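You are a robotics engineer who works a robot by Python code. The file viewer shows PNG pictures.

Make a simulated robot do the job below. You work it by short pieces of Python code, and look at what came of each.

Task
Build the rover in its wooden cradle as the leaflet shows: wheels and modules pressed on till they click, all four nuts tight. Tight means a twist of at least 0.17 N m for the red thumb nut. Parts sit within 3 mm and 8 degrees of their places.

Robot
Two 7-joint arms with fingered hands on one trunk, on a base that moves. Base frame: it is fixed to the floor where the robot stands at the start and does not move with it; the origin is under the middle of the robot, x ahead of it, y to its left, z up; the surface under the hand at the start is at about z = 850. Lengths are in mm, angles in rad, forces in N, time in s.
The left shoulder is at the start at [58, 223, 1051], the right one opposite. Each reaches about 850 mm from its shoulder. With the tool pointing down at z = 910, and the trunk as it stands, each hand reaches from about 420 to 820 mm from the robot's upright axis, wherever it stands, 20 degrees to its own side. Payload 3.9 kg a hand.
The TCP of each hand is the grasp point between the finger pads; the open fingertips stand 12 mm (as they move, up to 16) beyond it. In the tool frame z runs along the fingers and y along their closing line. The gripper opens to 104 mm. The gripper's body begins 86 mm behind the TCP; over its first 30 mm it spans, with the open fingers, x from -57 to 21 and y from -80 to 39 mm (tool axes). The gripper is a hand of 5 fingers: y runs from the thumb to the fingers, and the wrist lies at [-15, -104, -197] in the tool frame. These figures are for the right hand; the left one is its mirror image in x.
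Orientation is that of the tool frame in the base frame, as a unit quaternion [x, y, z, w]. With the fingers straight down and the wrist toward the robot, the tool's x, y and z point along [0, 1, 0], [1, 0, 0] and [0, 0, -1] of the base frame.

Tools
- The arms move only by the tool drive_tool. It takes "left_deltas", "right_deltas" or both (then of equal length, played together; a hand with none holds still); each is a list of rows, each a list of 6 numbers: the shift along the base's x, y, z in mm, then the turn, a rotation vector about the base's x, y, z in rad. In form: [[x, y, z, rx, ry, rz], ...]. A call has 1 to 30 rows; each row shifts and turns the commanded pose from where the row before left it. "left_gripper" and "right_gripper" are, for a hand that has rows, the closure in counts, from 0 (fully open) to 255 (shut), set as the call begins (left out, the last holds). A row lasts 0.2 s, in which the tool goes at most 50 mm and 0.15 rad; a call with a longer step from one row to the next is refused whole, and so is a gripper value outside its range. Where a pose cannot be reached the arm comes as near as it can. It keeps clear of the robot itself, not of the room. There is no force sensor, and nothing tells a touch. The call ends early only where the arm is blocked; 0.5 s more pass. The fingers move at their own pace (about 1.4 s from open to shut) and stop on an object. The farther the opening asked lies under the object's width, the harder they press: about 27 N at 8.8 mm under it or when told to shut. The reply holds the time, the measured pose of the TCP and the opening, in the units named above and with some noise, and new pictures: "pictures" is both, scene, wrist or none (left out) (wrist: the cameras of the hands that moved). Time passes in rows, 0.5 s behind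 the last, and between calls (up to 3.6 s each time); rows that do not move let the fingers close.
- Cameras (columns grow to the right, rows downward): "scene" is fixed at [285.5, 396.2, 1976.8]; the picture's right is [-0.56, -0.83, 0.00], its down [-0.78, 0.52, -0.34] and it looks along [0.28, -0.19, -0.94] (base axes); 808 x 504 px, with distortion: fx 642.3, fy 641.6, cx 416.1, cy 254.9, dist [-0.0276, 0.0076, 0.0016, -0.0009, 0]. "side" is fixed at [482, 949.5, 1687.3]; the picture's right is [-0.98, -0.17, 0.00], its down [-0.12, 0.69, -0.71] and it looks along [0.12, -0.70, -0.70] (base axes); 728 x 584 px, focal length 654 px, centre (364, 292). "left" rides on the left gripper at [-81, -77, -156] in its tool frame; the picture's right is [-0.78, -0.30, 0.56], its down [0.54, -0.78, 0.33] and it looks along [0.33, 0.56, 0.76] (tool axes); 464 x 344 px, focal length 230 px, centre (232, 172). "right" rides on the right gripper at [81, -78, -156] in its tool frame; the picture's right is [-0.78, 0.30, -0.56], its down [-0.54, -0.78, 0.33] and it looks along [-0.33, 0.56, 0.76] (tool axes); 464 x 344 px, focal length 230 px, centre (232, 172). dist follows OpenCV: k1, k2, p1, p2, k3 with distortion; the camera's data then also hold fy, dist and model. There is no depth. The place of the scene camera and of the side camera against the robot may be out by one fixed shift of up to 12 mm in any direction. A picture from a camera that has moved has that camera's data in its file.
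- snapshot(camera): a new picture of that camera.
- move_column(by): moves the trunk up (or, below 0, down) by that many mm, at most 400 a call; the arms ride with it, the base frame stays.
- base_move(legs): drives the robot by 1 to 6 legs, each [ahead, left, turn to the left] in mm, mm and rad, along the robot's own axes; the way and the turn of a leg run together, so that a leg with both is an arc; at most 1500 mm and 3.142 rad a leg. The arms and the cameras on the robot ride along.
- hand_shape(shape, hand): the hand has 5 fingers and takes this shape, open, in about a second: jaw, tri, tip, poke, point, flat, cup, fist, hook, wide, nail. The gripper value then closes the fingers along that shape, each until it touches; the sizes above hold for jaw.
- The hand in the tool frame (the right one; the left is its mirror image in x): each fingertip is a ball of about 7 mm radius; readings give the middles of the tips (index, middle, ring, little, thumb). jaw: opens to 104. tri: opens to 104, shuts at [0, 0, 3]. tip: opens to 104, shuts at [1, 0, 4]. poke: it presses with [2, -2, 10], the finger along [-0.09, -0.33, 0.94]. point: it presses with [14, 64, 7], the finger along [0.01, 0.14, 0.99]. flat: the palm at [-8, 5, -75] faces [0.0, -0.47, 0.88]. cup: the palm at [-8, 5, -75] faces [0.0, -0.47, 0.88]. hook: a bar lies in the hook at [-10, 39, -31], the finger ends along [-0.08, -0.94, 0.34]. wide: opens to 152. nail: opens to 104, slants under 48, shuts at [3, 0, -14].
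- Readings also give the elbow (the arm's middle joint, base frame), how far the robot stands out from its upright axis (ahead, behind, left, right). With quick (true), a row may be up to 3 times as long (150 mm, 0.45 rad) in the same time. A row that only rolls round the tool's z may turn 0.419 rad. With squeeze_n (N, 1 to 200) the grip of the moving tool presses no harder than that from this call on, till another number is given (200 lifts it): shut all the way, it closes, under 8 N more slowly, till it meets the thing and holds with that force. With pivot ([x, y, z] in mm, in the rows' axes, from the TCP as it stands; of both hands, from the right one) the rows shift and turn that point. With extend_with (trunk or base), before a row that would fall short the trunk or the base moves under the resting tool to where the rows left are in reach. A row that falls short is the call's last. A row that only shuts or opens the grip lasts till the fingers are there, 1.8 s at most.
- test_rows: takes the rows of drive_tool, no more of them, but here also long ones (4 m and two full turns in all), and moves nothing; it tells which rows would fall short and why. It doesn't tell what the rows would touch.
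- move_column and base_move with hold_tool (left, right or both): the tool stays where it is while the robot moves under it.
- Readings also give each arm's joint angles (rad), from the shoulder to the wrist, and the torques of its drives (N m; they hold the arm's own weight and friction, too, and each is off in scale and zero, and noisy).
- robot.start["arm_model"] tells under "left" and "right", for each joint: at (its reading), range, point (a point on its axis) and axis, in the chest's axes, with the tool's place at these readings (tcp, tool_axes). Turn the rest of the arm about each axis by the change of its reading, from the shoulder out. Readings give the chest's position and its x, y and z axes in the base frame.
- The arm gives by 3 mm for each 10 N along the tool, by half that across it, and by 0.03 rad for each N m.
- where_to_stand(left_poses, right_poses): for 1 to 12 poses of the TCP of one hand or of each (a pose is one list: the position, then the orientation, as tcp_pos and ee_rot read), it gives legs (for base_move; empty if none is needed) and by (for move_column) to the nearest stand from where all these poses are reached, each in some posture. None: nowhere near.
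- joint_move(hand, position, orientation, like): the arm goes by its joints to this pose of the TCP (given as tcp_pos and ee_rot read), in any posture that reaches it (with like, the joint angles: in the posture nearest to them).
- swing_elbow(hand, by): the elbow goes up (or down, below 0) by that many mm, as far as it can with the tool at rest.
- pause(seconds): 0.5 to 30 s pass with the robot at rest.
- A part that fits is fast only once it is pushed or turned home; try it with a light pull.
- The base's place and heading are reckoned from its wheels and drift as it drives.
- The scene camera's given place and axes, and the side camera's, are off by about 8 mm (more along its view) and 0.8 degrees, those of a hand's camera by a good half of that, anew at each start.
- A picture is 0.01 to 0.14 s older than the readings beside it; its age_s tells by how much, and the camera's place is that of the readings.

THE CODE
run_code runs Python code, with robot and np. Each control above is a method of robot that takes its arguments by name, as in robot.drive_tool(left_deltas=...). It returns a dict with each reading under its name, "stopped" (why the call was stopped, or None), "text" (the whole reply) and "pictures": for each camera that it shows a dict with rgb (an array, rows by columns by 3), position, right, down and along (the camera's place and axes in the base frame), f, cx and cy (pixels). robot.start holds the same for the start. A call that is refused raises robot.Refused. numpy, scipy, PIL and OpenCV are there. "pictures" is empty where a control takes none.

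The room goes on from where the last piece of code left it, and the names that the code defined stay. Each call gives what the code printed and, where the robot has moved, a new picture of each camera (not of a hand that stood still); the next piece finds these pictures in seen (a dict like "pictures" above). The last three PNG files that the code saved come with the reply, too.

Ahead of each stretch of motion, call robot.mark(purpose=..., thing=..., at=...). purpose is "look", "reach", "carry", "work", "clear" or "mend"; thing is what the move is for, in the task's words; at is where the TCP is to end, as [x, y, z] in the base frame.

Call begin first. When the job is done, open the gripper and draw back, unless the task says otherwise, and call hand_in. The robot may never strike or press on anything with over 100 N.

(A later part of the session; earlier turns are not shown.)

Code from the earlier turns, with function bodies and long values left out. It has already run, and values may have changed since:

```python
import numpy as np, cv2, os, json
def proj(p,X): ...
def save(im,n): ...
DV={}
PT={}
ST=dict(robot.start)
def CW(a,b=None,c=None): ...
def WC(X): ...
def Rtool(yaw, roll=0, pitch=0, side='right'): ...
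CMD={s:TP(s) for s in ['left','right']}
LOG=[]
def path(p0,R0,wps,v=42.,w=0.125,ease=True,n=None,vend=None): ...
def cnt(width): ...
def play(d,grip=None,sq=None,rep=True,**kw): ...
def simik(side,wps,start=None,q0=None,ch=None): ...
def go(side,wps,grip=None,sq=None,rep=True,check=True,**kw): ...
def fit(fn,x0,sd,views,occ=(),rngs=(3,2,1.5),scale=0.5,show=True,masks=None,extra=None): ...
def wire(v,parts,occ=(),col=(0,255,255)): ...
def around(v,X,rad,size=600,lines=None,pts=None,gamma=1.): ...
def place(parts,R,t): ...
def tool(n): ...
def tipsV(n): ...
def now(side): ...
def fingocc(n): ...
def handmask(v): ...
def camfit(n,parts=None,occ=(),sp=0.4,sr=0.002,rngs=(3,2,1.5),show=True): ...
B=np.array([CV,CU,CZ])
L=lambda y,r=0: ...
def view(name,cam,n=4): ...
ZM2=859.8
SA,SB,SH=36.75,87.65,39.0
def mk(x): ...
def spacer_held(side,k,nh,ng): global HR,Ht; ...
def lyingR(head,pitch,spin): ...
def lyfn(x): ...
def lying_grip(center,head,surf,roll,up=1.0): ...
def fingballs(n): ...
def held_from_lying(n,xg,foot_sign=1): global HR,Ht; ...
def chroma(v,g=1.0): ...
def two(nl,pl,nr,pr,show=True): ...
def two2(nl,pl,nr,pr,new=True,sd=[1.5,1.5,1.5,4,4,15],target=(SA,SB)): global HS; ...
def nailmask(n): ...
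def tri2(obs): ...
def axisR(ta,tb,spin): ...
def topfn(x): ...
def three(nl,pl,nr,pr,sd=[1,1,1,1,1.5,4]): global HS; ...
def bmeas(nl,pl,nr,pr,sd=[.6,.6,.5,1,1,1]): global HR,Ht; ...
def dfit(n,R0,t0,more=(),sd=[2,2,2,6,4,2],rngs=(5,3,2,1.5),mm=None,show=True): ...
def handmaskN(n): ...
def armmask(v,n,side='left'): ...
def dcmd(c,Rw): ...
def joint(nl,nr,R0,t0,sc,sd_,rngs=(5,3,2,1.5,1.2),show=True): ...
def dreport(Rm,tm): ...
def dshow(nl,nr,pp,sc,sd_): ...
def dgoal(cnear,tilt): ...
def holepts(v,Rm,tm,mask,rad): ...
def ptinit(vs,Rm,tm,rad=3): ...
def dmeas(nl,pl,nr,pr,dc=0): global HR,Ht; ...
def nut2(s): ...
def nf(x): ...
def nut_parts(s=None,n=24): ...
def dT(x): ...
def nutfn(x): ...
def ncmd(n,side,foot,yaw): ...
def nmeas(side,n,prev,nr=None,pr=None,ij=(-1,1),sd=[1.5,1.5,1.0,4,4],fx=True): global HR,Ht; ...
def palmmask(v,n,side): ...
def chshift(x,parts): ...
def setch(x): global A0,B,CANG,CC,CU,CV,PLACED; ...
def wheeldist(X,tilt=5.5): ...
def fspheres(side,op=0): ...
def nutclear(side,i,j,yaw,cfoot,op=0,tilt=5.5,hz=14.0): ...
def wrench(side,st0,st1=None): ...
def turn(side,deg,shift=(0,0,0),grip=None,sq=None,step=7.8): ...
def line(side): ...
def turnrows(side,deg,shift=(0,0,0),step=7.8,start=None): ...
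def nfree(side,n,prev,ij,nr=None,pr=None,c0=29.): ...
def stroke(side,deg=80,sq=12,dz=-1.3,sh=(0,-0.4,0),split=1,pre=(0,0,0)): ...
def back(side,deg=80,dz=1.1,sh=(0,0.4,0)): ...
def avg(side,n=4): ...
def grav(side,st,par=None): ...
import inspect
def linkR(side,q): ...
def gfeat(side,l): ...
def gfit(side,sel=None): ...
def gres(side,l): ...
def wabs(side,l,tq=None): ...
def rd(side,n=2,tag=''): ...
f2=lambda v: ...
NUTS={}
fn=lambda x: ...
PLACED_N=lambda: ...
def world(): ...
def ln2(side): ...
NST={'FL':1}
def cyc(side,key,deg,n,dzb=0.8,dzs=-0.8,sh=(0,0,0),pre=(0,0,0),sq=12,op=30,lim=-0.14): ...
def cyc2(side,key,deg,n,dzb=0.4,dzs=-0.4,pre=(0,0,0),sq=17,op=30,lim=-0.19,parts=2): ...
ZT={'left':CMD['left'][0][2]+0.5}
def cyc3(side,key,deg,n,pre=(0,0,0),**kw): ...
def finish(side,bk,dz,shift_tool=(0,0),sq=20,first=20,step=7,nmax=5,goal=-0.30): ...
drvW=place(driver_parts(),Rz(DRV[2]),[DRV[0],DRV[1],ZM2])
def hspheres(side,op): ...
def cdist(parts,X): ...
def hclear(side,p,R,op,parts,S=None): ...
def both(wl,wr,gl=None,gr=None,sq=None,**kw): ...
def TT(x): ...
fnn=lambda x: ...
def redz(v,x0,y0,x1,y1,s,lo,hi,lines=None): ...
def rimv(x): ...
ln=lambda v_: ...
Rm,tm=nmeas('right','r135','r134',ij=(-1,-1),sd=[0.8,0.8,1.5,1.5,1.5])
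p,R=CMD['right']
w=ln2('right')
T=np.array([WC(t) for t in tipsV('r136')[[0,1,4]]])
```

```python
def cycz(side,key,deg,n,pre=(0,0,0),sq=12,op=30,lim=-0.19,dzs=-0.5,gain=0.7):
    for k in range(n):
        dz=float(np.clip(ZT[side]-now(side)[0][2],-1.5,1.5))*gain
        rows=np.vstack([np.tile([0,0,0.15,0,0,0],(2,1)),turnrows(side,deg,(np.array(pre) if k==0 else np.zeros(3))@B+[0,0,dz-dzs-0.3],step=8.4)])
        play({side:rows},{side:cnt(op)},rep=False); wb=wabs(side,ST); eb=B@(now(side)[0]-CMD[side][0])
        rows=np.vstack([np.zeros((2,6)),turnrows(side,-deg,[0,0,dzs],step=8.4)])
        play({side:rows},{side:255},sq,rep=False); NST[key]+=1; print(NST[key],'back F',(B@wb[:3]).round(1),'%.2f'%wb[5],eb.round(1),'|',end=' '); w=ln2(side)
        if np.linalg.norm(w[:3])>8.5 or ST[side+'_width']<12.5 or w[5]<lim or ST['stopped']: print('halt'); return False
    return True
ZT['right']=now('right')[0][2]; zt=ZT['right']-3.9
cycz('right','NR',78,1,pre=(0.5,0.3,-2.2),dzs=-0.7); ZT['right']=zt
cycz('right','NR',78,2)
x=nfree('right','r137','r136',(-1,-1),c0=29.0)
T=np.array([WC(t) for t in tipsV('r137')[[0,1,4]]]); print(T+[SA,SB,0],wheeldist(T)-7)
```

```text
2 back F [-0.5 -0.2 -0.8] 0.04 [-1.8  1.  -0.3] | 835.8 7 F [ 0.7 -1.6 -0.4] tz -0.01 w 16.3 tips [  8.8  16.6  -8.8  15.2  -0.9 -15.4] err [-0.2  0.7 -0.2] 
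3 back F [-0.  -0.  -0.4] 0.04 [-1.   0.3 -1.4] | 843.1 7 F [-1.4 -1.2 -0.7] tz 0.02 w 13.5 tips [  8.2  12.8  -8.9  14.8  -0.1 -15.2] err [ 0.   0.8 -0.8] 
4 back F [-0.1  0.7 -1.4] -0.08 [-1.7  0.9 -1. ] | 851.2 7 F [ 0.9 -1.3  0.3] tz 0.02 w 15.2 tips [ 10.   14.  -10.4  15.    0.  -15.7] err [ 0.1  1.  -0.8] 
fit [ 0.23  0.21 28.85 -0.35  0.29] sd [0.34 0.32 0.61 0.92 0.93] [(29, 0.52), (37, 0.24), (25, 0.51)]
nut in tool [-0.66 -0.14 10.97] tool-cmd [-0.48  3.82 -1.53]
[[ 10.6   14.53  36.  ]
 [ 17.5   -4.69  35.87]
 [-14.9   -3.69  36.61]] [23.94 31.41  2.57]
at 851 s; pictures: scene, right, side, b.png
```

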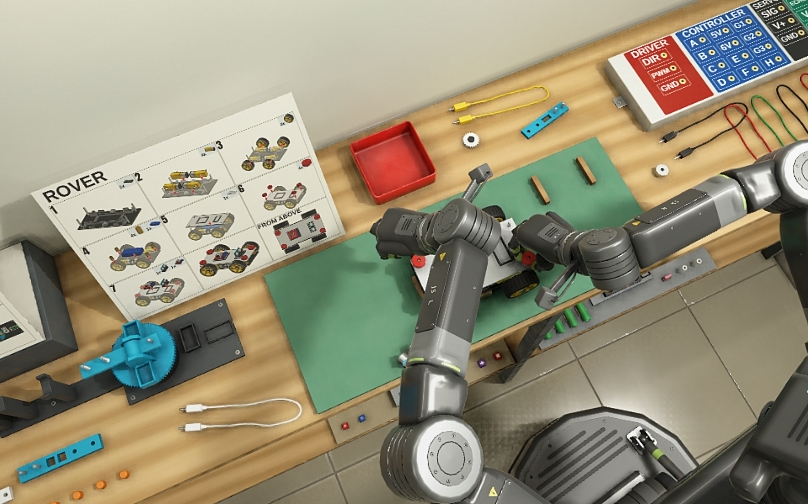

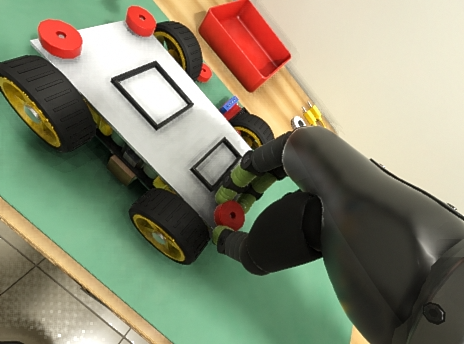

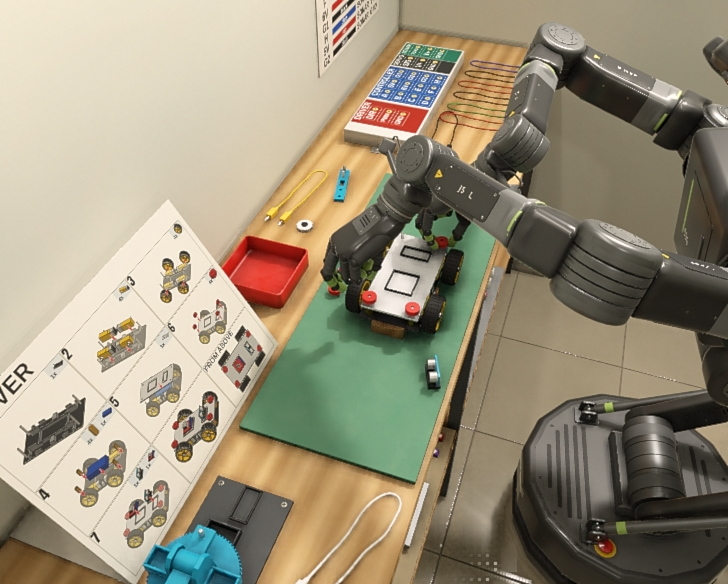

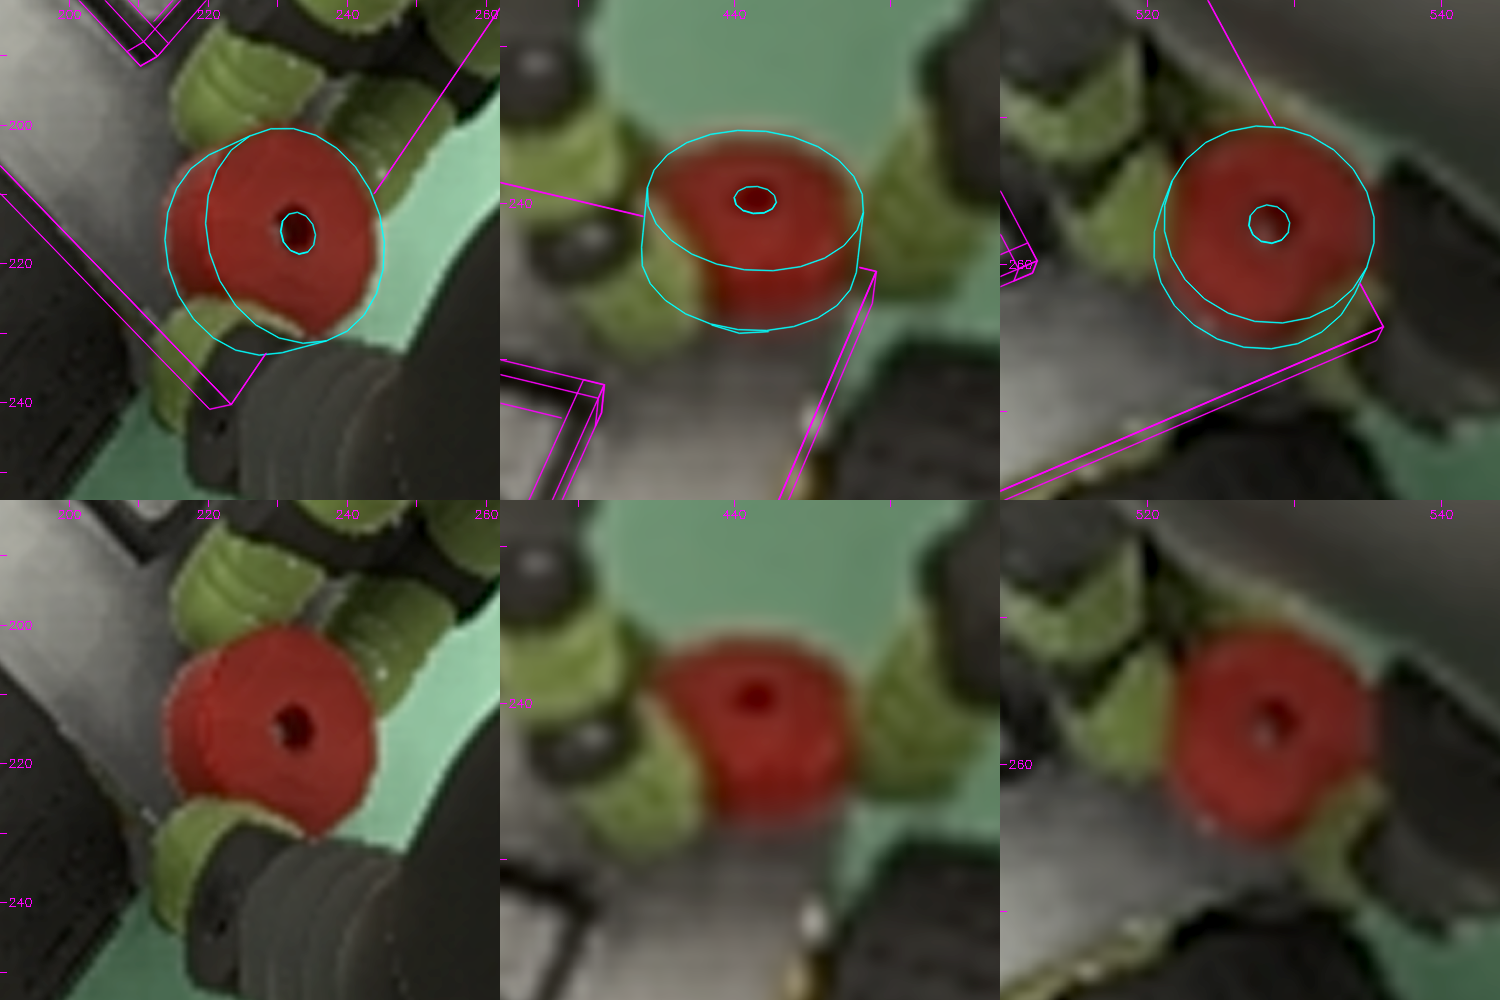

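```python
def cycz(side,key,deg,n,pre=(0,0,0),sq=12,op=30,lim=-0.19,dzs=-0.5,gain=0.7,extra=0,parts=1,nz=2):
    for k in range(n):
        dz=float(np.clip(ZT[side]-now(side)[0][2],-1.5,1.5))*gain
        rows=np.vstack([np.tile([0,0,0.15,0,0,0],(2,1)),turnrows(side,deg+(extra if k==0 else 0),(np.array(pre) if k==0 else np.zeros(3))@B+[0,0,dz-dzs-0.3],step=8.4)])
        play({side:rows},{side:cnt(op)},rep=False); wb=wabs(side,ST); eb=B@(now(side)[0]-CMD[side][0]); NST[key]+=1; print(NST[key],'back F',(B@wb[:3]).round(1),'%.2f'%wb[5],eb.round(1),'|',end=' ')
        for j in range(parts):
            rows=turnrows(side,-deg/parts,[0,0,dzs/parts],step=8.4)
            if j==0: rows=np.vstack([np.zeros((nz,6)),rows])
            play({side:rows},{side:255} if j==0 else None,sq,rep=False); w=ln2(side)
            if np.linalg.norm(w[:3])>8.5 or ST[side+'_width']<11.5 or w[5]<lim or ST['stopped']: print('halt'); return False
    return True
ZT['right']=now('right')[0][2]+1.0
cycz('right','NR',78,7,extra=3,pre=(0.2,-0.3,0))
x=nfree('right','r138','r137',(-1,-1),c0=27.8)
T=np.array([WC(t) for t in tipsV('r138')[[0,1,4]]]); print(T+[SA,SB,0],wheeldist(T)-7)
```

```text
5 back F [-0.9 -0.7 -0. ] 0.06 [-0.8  2.3 -0.9] | 858.6 10 F [-1.2 -1.1 -0.4] tz -0.07 w 15.8 tips [  8.6  15.3  -9.3  15.1   0.5 -16.8] err [ 0.2  0.3 -0.2] 
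6 back F [-1.  -0.6 -0. ] 0.05 [-0.   1.8 -1.5] | 865.6 10 F [ 0.8 -1.9  0.4] tz 0.03 w 18.7 tips [  9.6  14.1  -9.5  16.1   1.1 -16. ] err [ 2.   1.9 -0.6] 
7 back F [-1.9 -0.9  0. ] -0.04 [-0.9  1.1 -1.2] | 872.6 10 F [-1.7 -3.1  1.5] tz 0.00 w 17.3 tips [ 10.   13.5  -9.   15.7   0.2 -15.2] err [ 0.   0.8 -1.6] 
8 back F [-0.7 -0.2  0.4] 0.01 [-0.9  1.4 -2. ] | 879.5 10 F [-1.5 -0.4 -0.1] tz -0.07 w 17.4 tips [  9.3  14.3  -8.7  15.5  -1.  -17.4] err [ 1.2  0.8 -0.5] 
9 back F [-1.3 -1.1  0.7] 0.04 [-1.5  0.3 -1.9] | 886.9 10 F [-1.7 -0.8 -0.4] tz 0.02 w 18.7 tips [  9.1  14.4  -8.8  15.9   0.2 -16.2] err [ 0.6  1.5 -0.6] 
10 back F [-1.9 -0.6 -0.5] 0.00 [-0.2  2.5 -1.3] | 894.0 10 F [-2.2 -1.3  0.7] tz 0.02 w 18.1 tips [  9.1  14.   -8.9  15.9   0.2 -15.8] err [ 1.   2.2 -0.3] 
11 back F [-1.5 -0.2 -0.3] 0.06 [-0.7  1.2 -0.8] | 900.9 10 F [-4.4 -1.2  0.8] tz -0.04 w 17.7 tips [  8.7  15.4  -8.   14.5  -0.4 -15.8] err [ 1.5  1.  -1.4] 
fit [ 0.05  0.18 27.65 -0.33 -0.02] sd [0.34 0.31 0.62 0.9  0.93] [(32, 0.49), (32, 0.62), (25, 0.51)]
nut in tool [-0.81 -0.27 12.72] tool-cmd [-0.85  4.21 -1.59]
[[ 11.52  14.36  36.36]
 [ 16.3   -1.66  36.39]
 [-14.8   -4.74  38.31]] [24.89 29.97  4.23]
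at 901 s; pictures: scene, right, side, b.png
```

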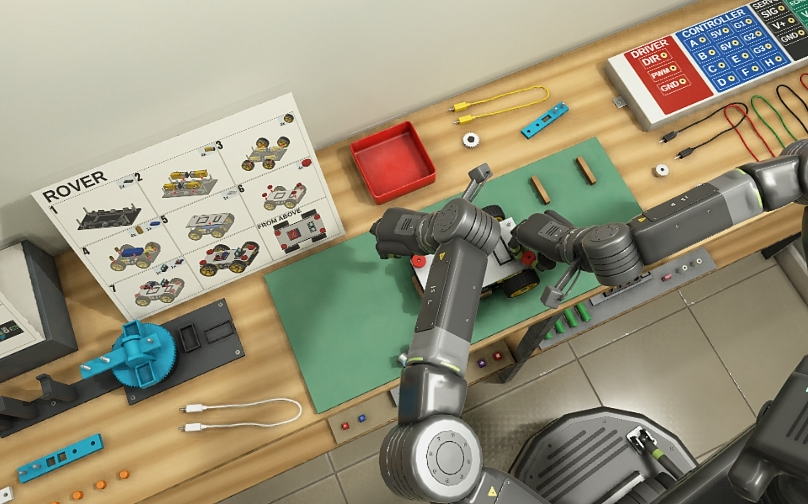

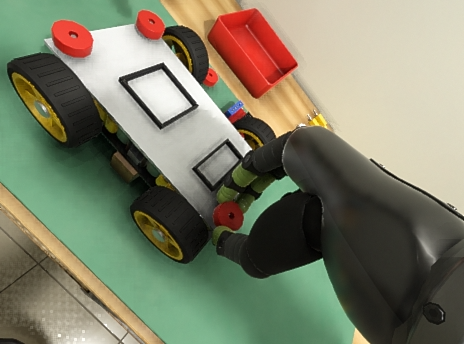

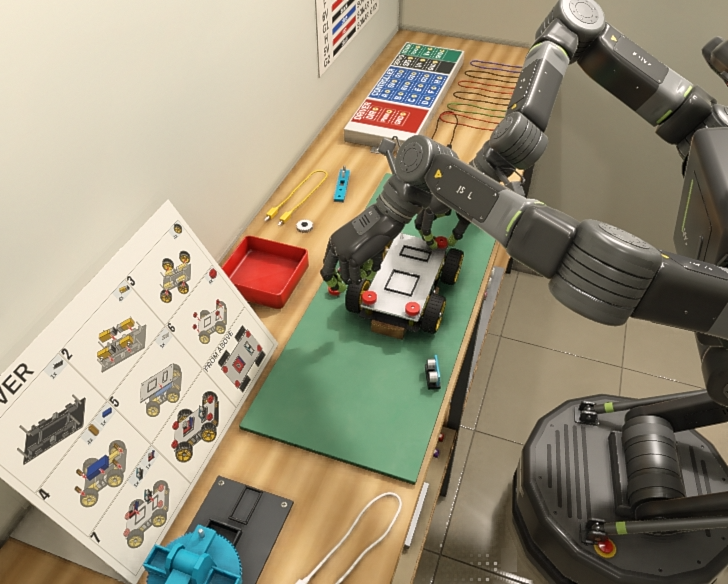

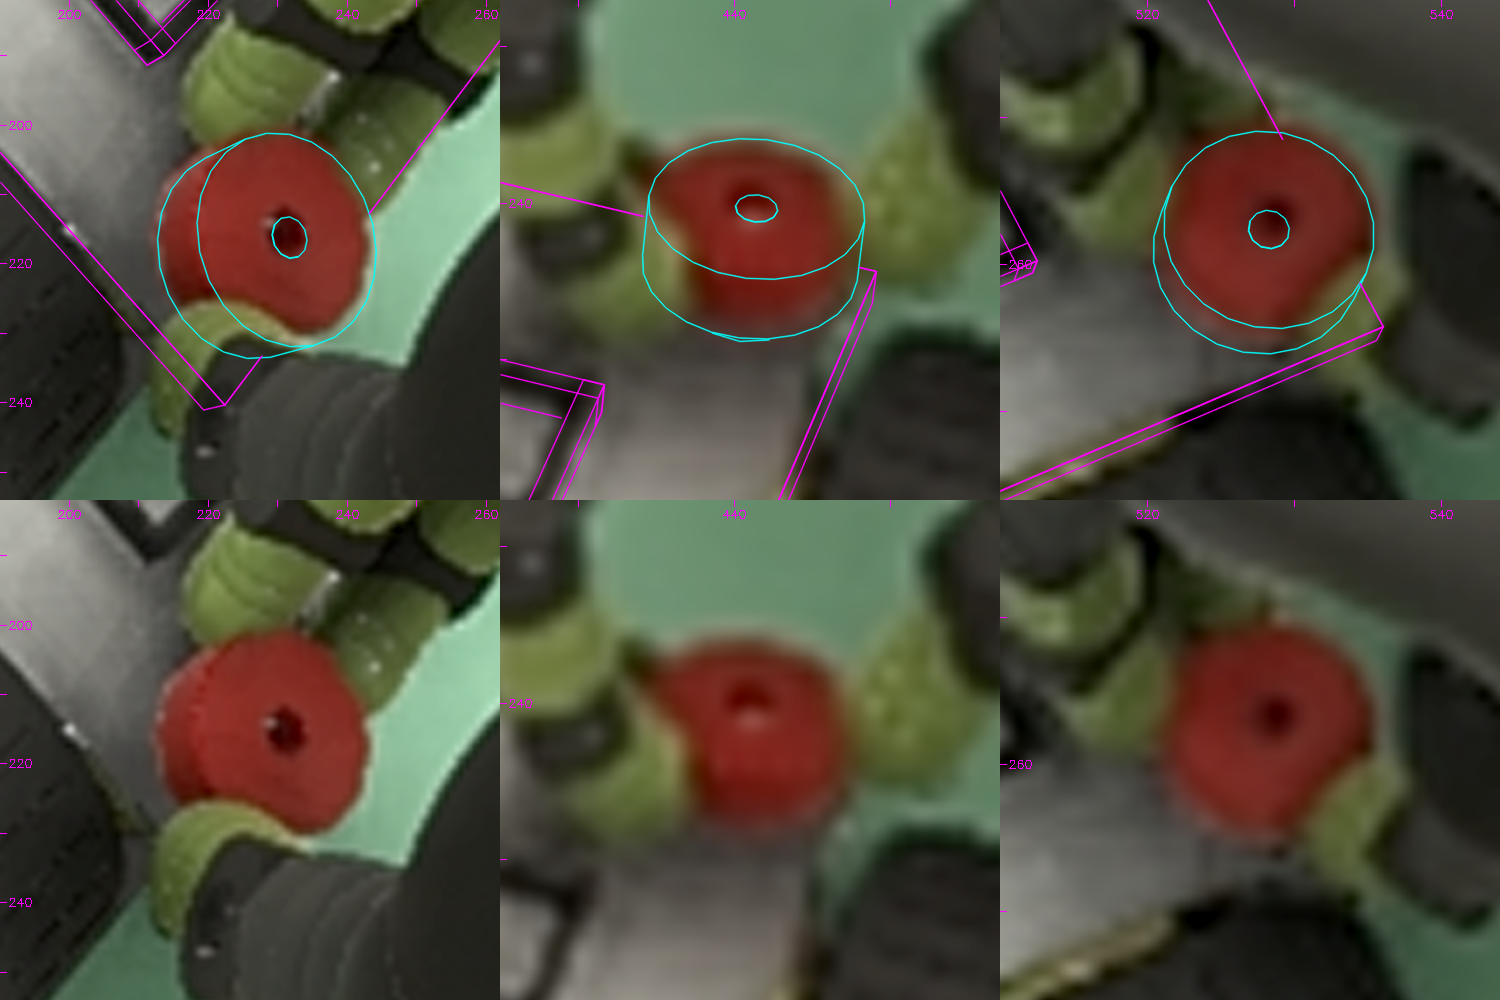

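```python
print(ST['right_joint angles'],ST['right_elbow'],ST['chest position']); print([l['right_elbow'][2] for l in LOG[-24::2]])
cycz('right','NR',76,6,pre=(0.2,-0.3,0))
print(ST['right_joint angles'],ST['right_elbow'])
x=nfree('right','r139','r138',(-1,-1),c0=27.0)
T=np.array([WC(t) for t in tipsV('r139')[[0,1,4]]]); print(T+[SA,SB,0],wheeldist(T)-7)
```

```text
[2.227, 0.335, -1.902, 1.838, 1.311, -1.143, 1.435] [326.2, -281.0, 1192.3] [11.0, 30.9, 1055.4]
[1055.9, 1085.3, 1055.4, 1059.9, 1064.4, 1067.2, 1072.2, 1076.1, 1081.0, 1081.8, 1088.6, 1092.7]
12 back F [-1.1 -0.4 -0.3] 0.06 [-0.7  1.5 -1.6] | 908.0 10 F [ 0.  -4.1  1. ] tz -0.01 w 17.9 tips [  9.2  14.   -9.3  15.5   0.1 -15.8] err [ 0.5  3.  -1. ] 
13 back F [-1.  -1.   0.8] 0.07 [-0.2  2.3 -1.1] | 915.0 10 F [-2.2 -3.4  0.8] tz -0.09 w 16.9 tips [  9.7  12.5  -7.9  15.6   0.8 -16.4] err [ 1.3  2.7 -0.5] 
14 back F [-0.8  0.1  0.1] -0.05 [-2.1  2.3  0.2] | 922.0 10 F [-3.9 -3.7  1.9] tz -0.04 w 17.8 tips [  9.1  12.7  -9.4  15.1   0.6 -17.3] err [ 1.1  2.9 -0.3] 
15 back F [-1.   0.3  0. ] -0.05 [-0.8  1.8  1.1] | 929.0 10 F [-2.1 -5.   1.2] tz -0.05 w 14.8 tips [  9.   13.6  -9.5  15.8  -0.2 -16. ] err [ 1.3  3.  -0.4] 
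16 back F [-0.9 -0.1  1.2] 0.08 [-0.5  1.   0.6] | 936.2 10 F [-2.3 -2.5  0.8] tz -0.06 w 18.4 tips [  9.3  13.6  -9.4  15.    1.4 -16.6] err [ 1.2  2.1 -0.7] 
17 back F [-0.5  0.6 -0.2] -0.05 [-1.4  0.8 -1.3] | 943.3 10 F [-3.1 -4.3  1.6] tz -0.02 w 15.9 tips [  8.8  12.4  -9.3  15.2   0.8 -16.8] err [1.2 2.2 0.6] 
[2.442, 0.237, -2.15, 1.836, 1.452, -0.906, 1.487] [300.9, -253.2, 1247.1]
fit [-0.02  0.04 27.11  0.   -0.05] sd [0.35 0.34 0.67 0.94 0.95] [(18, 0.42), (38, 0.43), (20, 0.66)]
nut in tool [-1.36 -1.21 14.01] tool-cmd [-0.44  5.18 -0.99]
[[  9.34  14.08  36.83]
 [ 18.    -2.06  37.68]
 [-15.54  -3.19  37.75]] [22.77 31.9   2.57]
at 943 s; pictures: scene, side, b.png
```

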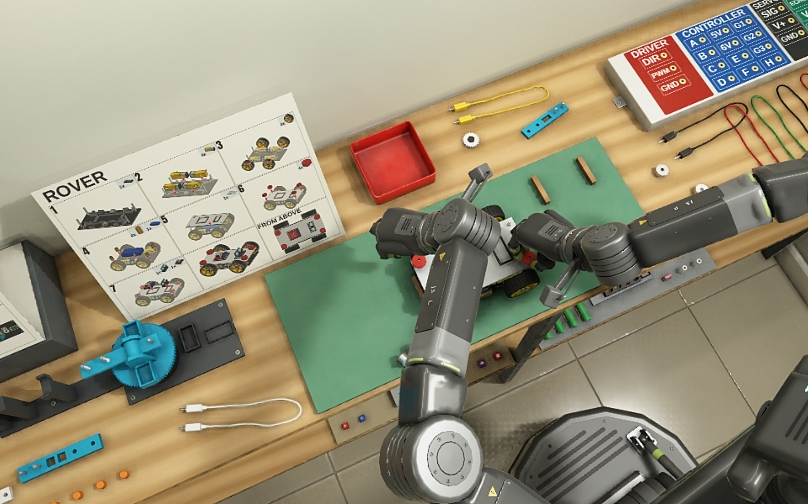

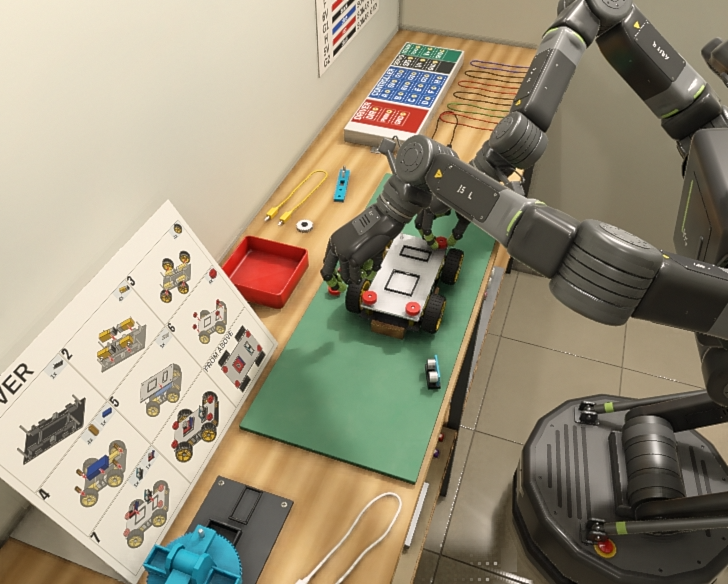

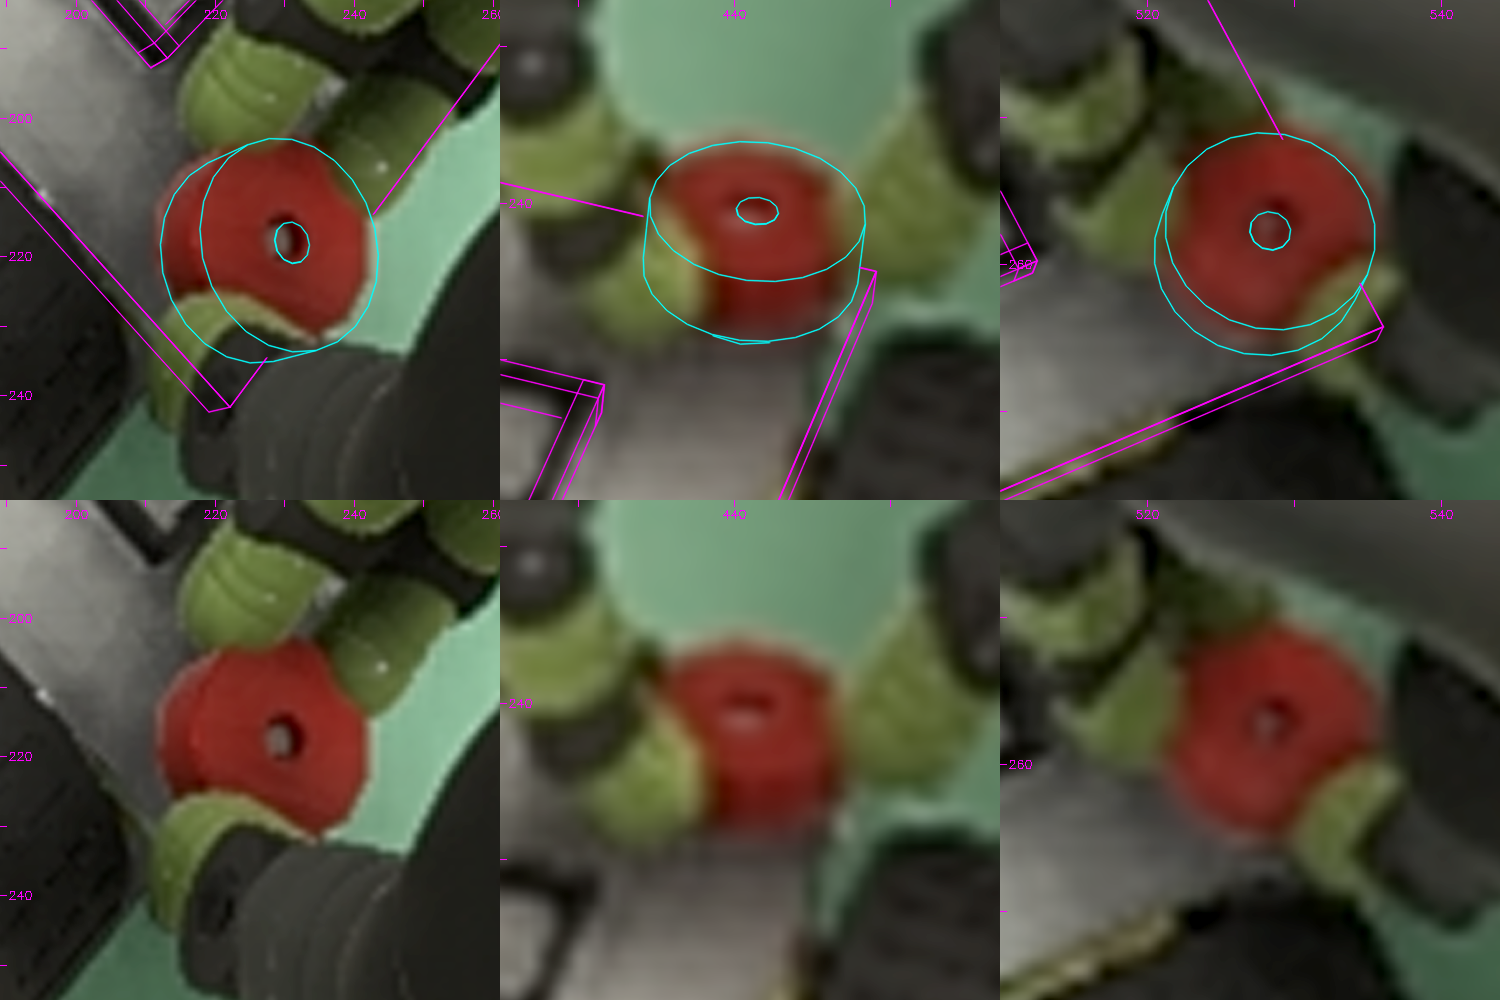

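```python
cycz('right','NR',76,2,pre=(1.0,1.2,0),sq=16)
cycz('right','NR',76,4,sq=18,parts=2,nz=3,lim=-0.17)
print(ST['right_joint angles'],ST['right_elbow'])
```

```text
18 back F [-0.4 -0.4 -3.3] -0.06 [0.3 1.7 0.7] | 950.4 10 F [0.6 1.2 2.3] tz 0.03 w 14.2 tips [  9.4  12.8 -10.   14.1  -0.2 -15.7] err [-0.   2.1 -1.3] 
19 back F [-0.1 -0.3 -1.5] -0.07 [-2.1  0.8 -1.1] | 957.9 10 F [0.1 1.9 1.7] tz 0.01 w 14.8 tips [  8.   15.6  -9.1  13.   -1.1 -16.1] err [ 0.2  0.8 -2.2] 
20 back F [-0.5 -0.2 -0.1] 0.05 [-1.4  1.  -1.7] | 965.1 48 F [-3.6  0.3 -1.3] tz -0.06 w 15.1 tips [ 10.5  13.   -9.7  14.2  -0.7 -16.6] err [-0.4  1.  -1.2] 
966.5 10 F [-1.8  0.1 -1.2] tz -0.13 w 14.5 tips [ 10.5  13.   -9.7  14.2  -1.  -17.5] err [-0.2  0.  -1.8] 
21 back F [ 0.3 -0.4 -1.2] 0.05 [-1.8  0.2 -2.1] | 973.8 48 F [-2.5 -1.   2.2] tz -0.04 w 13.8 tips [  9.6  13.6  -7.8  13.7  -1.9 -14.3] err [ 0.   0.5 -2.2] 
975.3 10 F [ 0.4  2.9 -0.9] tz -0.22 w 14.1 tips [  9.6  13.6  -9.7  13.2  -1.9 -14.3] err [-0.1 -0.5 -2.4] 
halt
[2.47, 0.218, -2.194, 1.838, 1.471, -0.859, 1.487] [297.1, -248.7, 1258.8]
at 975 s; pictures: scene, side
```

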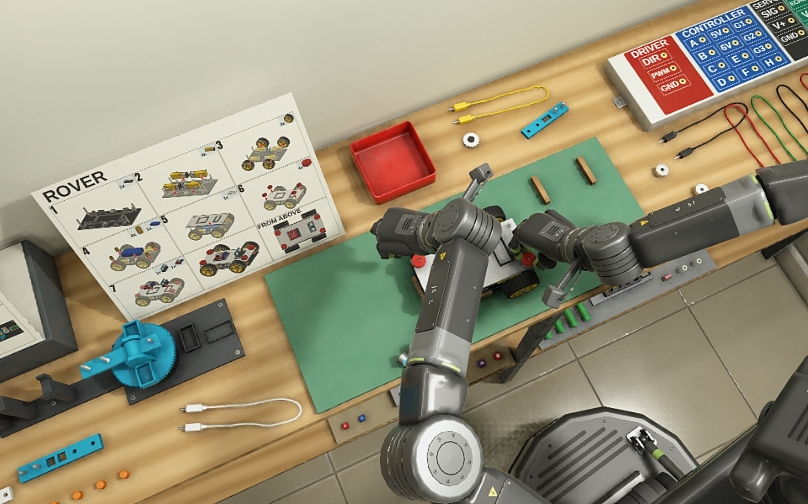

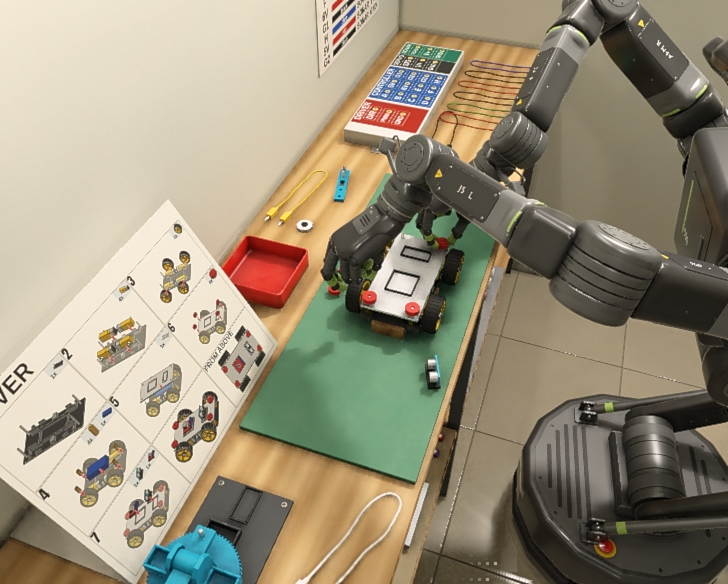

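```python
x=nfree('right','r140','r139',(-1,-1),c0=26.6)
T=np.array([WC(t) for t in tipsV('r140')[[0,1,4]]]); print(T+[SA,SB,0],wheeldist(T)-7)
```

```text
fit [ 0.15  0.06 26.56 -0.17  0.14] sd [0.35 0.32 0.7  0.93 0.92] [(26, 0.43), (31, 0.39), (25, 0.62)]
nut in tool [ 1.89 -1.19 13.97] tool-cmd [-0.18  1.01 -2.76]
[[ 11.19  12.44  36.28]
 [ 17.6   -5.77  36.87]
 [-10.89  -8.15  37.29]] [24.56 31.87  8.  ]
at 975 s; pictures: b.png
```

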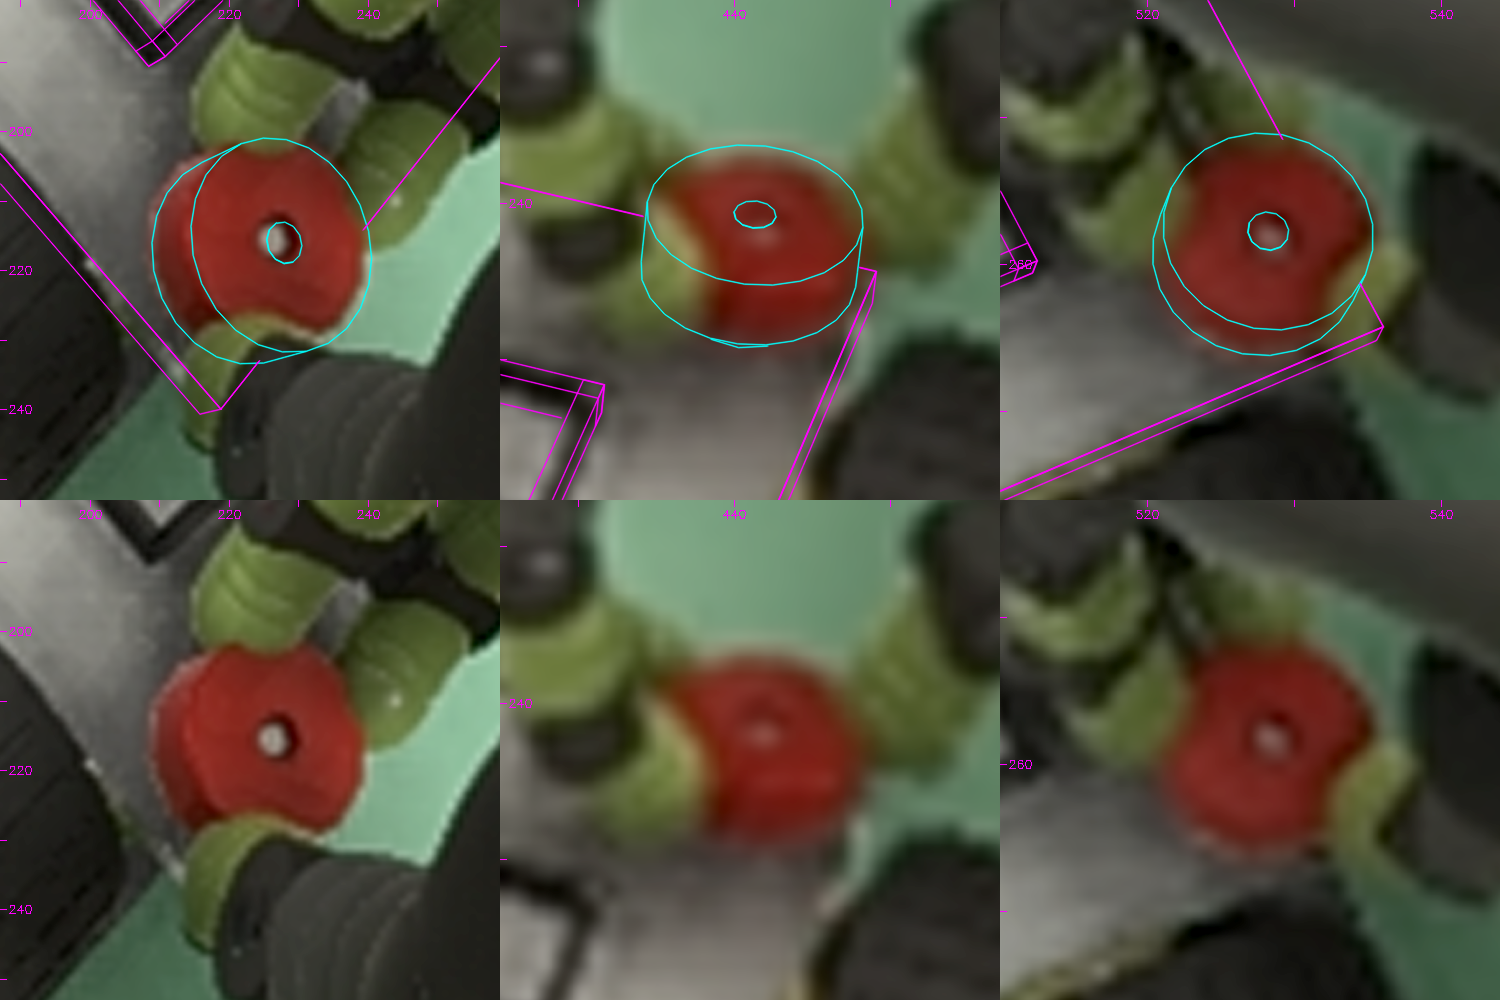

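```python
w=finish('right',62,0.2,(0.5,-0.3),first=14,goal=-0.29)
play({'right':np.zeros((2,6))},{'right':cnt(32)},rep=False); w0=rd('right',2,'open'); print('twist',w[5]-w0[5])
```

```text
977.6 72 F [-0.1 -0.7  0.1] tz 0.03 w 32.1 tips [  8.9  23.5  -9.3  22.3   0.  -23.8] err [-1.3  0.3 -2.7] 
 58 F [0.6 1.1 0.4] tz -0.039 [np.float64(-0.04), np.float64(-0.04)] w [16.0, 14.9] tips [ 10.2  13.8   2.6  -8.2  13.6   3.4  -3.6 -16.3   1.8] err [-0.6  0.4 -3.3]
 51 F [0.7 2.3 1.6] tz -0.159 [np.float64(-0.15), np.float64(-0.18), np.float64(-0.15)] w [14.8, 14.8, 15.0] tips [ 10.2  13.2   3.1  -8.8  13.3   2.7  -3.2 -14.9   2. ] err [ 1.8 -0.8 -2.6]
 44 F [-1.8  5.1  1.6] tz -0.237 [np.float64(-0.29), np.float64(-0.19), np.float64(-0.22)] w [14.3, 15.3, 15.3] tips [  9.3  14.9   3.8  -8.7  11.6   3.1  -1.8 -15.2   1.7] err [ 1.8 -1.3 -3.3]
 37 F [-0.8  6.   1.3] tz -0.252 [np.float64(-0.26), np.float64(-0.23), np.float64(-0.27)] w [15.3, 14.6, 14.4] tips [  9.   15.1   4.2  -9.7  11.1   2.8  -1.8 -15.2   1.7] err [ 0.8 -0.9 -2.5]
 30 F [0.7 8.3 1.2] tz -0.305 [np.float64(-0.32), np.float64(-0.3), np.float64(-0.3)] w [14.3, 14.3, 14.3] tips [  9.   15.1   4.2 -10.2  10.9   2.7  -1.8 -15.2   1.7] err [ 1.8 -0.5 -2.4]
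open 30 F [-1.  -0.7 -2.2] tz 0.024 [np.float64(0.02), np.float64(0.03), np.float64(0.03)] w [34.0, 34.0, 34.0] tips [  8.9  23.2   3.5  -9.   23.4   2.4   0.2 -24.4   3.2] err [-0.1  1.3 -0.4]
twist -0.32881472326583255
at 990 s; pictures: scene, right, side
```

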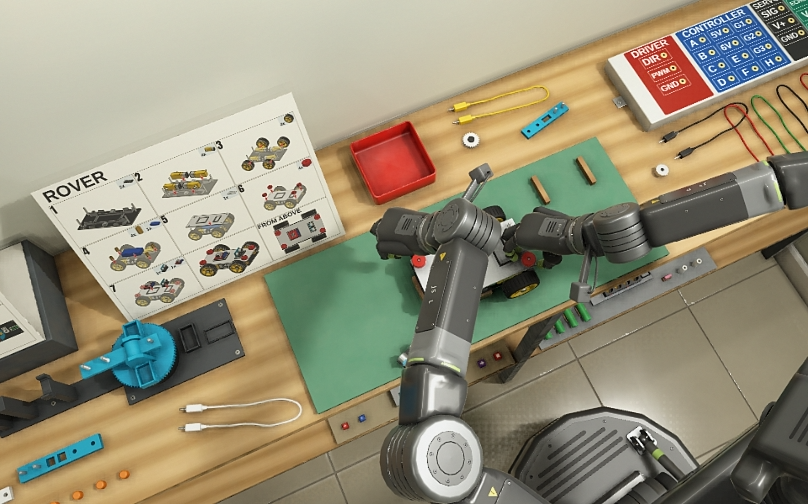

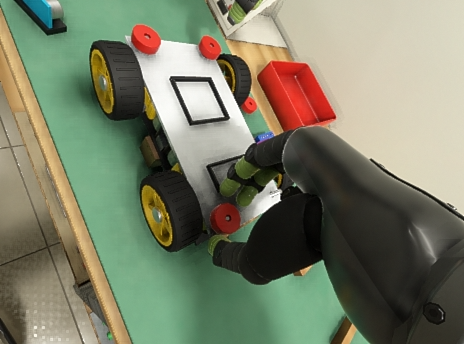

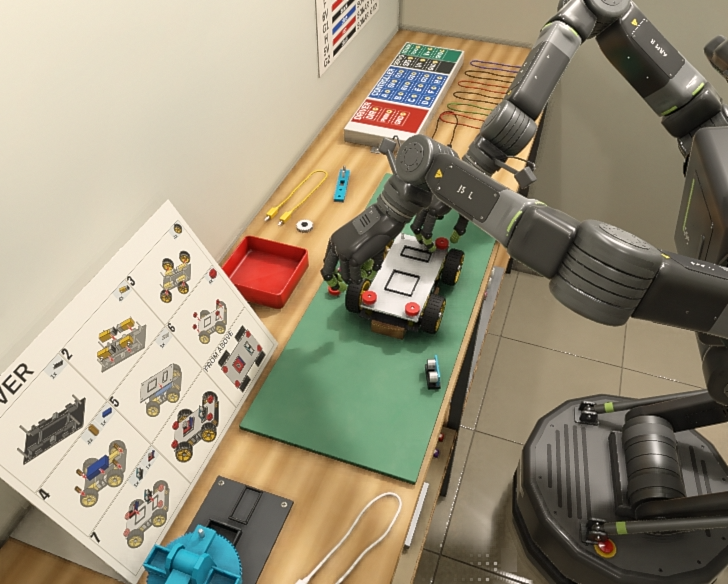

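```python
NUTS['NR']=place(nut_parts(),np.eye(3),CW(-SA+0.1,-SB+0.1,26.55))
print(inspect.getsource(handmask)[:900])
view('r141','right',6); DV['r141']=DV['r140'].copy(); v0=camfit('r141',parts=world(),occ=fingocc('r141'),sp=2,sr=0.003); p0,R0=tool('r141')
cp=R0.T@(v0['position']-p0); cax={k:R0.T@v0[k] for k in('right','down','along')}; hm=handmask(v0)
def camat(p,R):
    q=dict(v0); q['position']=p+R@cp
    for k in cax: q[k]=R@cax[k]
    return q
def bigsph(side,p,R):
    s=1 if side=='left' else -1
    S=hspheres(side,8)+[((s*17,5,-95),42),((s*17,-30,-115),42),((s*17,-60,-140),42),((s*15,-104,-197),50),((-s*81,-77,-156),22),((-s*45,-80,-160),12)]
    return np.array([p+R@np.array(q) for q,r in S]),np.array([r for q,r in S])
LS=[bigsph('left',CW(SA,-SB,42),L(y)) for y in(-45,-60,-80,-100,-120)]+[bigsph('left',CW(0,-51.6,52),L(-100)),bigsph('left',CW(0,28,47),L(-100)),bigsph('left',CW(0,28,47),L(80))]
LX=np.vstack([a for a,b in LS]); Lr=np.concatenate([b for a,b in LS])
tg=[CW(SA,-SB,40),CW(0,-51.6,33),CW(0,28,33)]
res=[]
for yaw in range(0,91,15):
  for roll in (0,15,30,45):
    R=Rtool(yaw,roll)
    for x_ in range(470,640,20):
      for y_ in range(-170,-20,20):
        for z_ in (915,945,975):
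            p=np.array([x_,y_,z_],float); q=camat(p,R); uv=proj(q,np.array(tg))
            if (uv[:,0]<35).any() or (uv[:,0]>430).any() or (uv[:,1]<35).any() or (uv[:,1]>310).any(): continue
            if any(hm[int(b)-22:int(b)+22,int(a)-22:int(a)+22].any() for a,b in uv): continue
            X,r=bigsph('right',p,R); cl=(np.linalg.norm(X[:,None]-LX[None],axis=2)-r[:,None]-Lr[None]).min()
            if cl<25: continue
            d=np.array(tg)-q['position']; D=np.linalg.norm(d,axis=1); el=np.degrees(np.arcsin(-d[:,2]/D))
            res.append((D.mean(),yaw,roll,x_,y_,z_,round(cl),el.round(),np.degrees(np.arctan2(d[:,1],d[:,0])).round(),q['position'].round()))
res.sort(key=lambda a:a[0]); print(len(res))
for r_ in res[:14]: print(r_,hclear('right',np.array(r_[3:6],float),Rtool(r_[1],r_[2]),8,world())[0])
```

```text
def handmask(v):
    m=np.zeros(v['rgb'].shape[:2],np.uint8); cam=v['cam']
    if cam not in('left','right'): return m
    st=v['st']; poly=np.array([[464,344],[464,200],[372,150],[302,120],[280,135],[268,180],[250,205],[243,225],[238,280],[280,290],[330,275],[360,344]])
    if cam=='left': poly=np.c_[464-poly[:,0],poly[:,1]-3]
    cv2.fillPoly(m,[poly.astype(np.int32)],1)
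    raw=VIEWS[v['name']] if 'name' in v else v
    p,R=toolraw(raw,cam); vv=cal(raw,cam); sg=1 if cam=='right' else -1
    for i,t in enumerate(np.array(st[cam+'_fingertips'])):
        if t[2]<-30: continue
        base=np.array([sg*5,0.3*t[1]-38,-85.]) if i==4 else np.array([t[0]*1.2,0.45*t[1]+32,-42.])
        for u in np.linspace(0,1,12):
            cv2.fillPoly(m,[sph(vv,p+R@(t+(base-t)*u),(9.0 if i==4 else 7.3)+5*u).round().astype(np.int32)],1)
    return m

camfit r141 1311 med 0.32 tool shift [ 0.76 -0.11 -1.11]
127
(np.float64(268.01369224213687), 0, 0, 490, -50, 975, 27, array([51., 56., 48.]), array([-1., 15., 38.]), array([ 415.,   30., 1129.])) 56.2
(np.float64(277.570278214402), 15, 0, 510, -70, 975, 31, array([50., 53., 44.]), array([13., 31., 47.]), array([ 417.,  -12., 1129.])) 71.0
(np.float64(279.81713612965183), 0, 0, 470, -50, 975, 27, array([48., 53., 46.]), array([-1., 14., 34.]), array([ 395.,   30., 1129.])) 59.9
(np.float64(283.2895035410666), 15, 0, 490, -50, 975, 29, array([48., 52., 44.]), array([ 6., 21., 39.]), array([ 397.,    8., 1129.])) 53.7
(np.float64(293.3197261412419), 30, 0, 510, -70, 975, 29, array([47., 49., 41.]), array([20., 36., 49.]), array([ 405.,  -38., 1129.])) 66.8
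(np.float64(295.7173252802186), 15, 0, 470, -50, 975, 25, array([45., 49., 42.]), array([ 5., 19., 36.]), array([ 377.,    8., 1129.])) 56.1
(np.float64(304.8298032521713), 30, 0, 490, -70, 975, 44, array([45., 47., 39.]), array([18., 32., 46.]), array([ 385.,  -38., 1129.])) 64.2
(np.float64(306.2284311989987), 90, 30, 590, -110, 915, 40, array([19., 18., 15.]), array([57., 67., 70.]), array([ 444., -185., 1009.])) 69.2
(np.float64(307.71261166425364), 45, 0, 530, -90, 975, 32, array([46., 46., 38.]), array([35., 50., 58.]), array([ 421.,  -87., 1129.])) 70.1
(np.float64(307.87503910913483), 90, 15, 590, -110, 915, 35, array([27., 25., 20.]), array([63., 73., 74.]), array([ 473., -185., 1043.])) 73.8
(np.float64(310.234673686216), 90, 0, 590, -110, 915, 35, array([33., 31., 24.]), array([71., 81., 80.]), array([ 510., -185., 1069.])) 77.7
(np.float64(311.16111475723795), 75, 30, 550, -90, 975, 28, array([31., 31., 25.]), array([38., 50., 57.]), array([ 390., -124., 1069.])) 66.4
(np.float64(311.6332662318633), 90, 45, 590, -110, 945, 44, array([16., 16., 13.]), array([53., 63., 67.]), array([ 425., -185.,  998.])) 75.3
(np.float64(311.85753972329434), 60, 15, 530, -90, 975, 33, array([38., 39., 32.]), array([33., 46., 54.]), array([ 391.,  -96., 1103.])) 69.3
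at 990 s; pictures: none, as the robot has not moved
```

```python
n3=np.array([PT['n3'][0],PT['n3'][1],ZM2]); Rg=L(30); Pg=n3+[0,0,14.0]-Rg@np.array([0,1.5,0]); Ph=Pg+[2,-3,24-2]
robot.mark(purpose='reach',thing='red thumb nut',at=[float(v) for v in Pg])
pr,Rr=CMD['right']; pl,Rl=CMD['left']
wr=[(pr+[0,0,25],Rr,2),(np.array([525,-25,968.]),Rtool(48,12)),(np.array([550,-90,975.]),Rtool(75,30))]
wl=[(np.array([680,150,955.]),Rg),(Ph+[2,0,20],Rg),(Ph,Rg,2)]
simik('right',wr); simik('left',wl)
rows,Ps,Rs=path(*CMD['left'],wl); print([hclear('left',p_+[-2,3,2],R_,9,world()+drvW)[0] for p_,R_ in zip(Ps,Rs)])
both(wl,wr)
vl=view('l138','left',6); DV['l138']=DV['l137'].copy(); n3p=fn(n3)
vl=camfit('l138',parts=world()+drvW,occ=fingocc('l138')+n3p,sp=2,sr=0.003)
x=fit(fn,n3,[3,3,0.3],[vl],occ=fingocc('l138'),rngs=(4,3,2,1.5)); p,R=tool('l138'); print('nut in tool',R.T@(x-p),'tool-cmd',p-CMD['left'][0],x-n3)
save(np.hstack([around(vl,x+[0,0,8],90,800,lines=wire(vl,fn(x))+wire(vl,world()+drvW,col=(255,0,255))),around(vl,x+[0,0,8],90,800)]),'b.png')
```

```text
[511.  36. 953.] q [ 2.44  0.33 -2.13  1.79  1.64 -0.74  0.95] err 0.1 0.000 elbow [ 295. -284. 1247.] wrist [ 427.  -29. 1150.]
[525. -25. 968.] q [ 2.44  0.49 -2.12  1.82  1.68 -0.74  0.42] err 0.0 0.000 elbow [ 280. -335. 1236.] wrist [ 435.  -85. 1164.]
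[550. -90. 975.] q [ 2.38  0.75 -2.08  1.87  1.7  -0.63 -0.35] err 0.0 0.000 elbow [ 255. -405. 1195.] wrist [ 440. -169. 1153.]
[680. 150. 955.] q [ 2.13  0.22 -1.99  1.07  1.43 -1.33  1.38] err 0.0 0.000 elbow [ 349.  304. 1168.] wrist [ 582.  111. 1152.]
[687. 134. 916.] q [ 2.06  0.17 -2.01  1.03  1.4  -1.28  1.42] err 0.0 0.000 elbow [ 358.  288. 1147.] wrist [ 589.   95. 1113.]
[685. 134. 896.] q [ 2.04  0.18 -2.02  1.06  1.38 -1.26  1.46] err 0.0 0.000 elbow [ 361.  290. 1140.] wrist [ 587.   95. 1093.]
[np.float64(34.0), np.float64(19.2), np.float64(16.5), np.float64(9.9), np.float64(8.9), np.float64(8.8), np.float64(8.0)]
left t=993.6 at [684.48 136.46 895.5 ] err [-0.93  2.34 -0.3 ] rot err [-0.28 -0.08 -0.25] read-cam [-3.18 -0.36  0.5 ] w 37.3 stop None
right t=993.6 at [548.96 -89.63 973.34] err [-1.04  0.37 -1.66] rot err [ 0.14  0.02 -0.16] read-cam [-1.16 -0.07 -0.94] w 33.9 stop None
camfit l138 747 med 0.23 tool shift [-2.8  -0.71  3.31]
fit [685.75 138.81 859.79] sd [0.29 0.33 0.3 ] [(55, 0.23)]
nut in tool [-1.79  3.81 39.01] tool-cmd [-3.83  4.38  3.01] [ 1.04  0.94 -0.01]
at 994 s; pictures: scene, right, left, side, b.png
```

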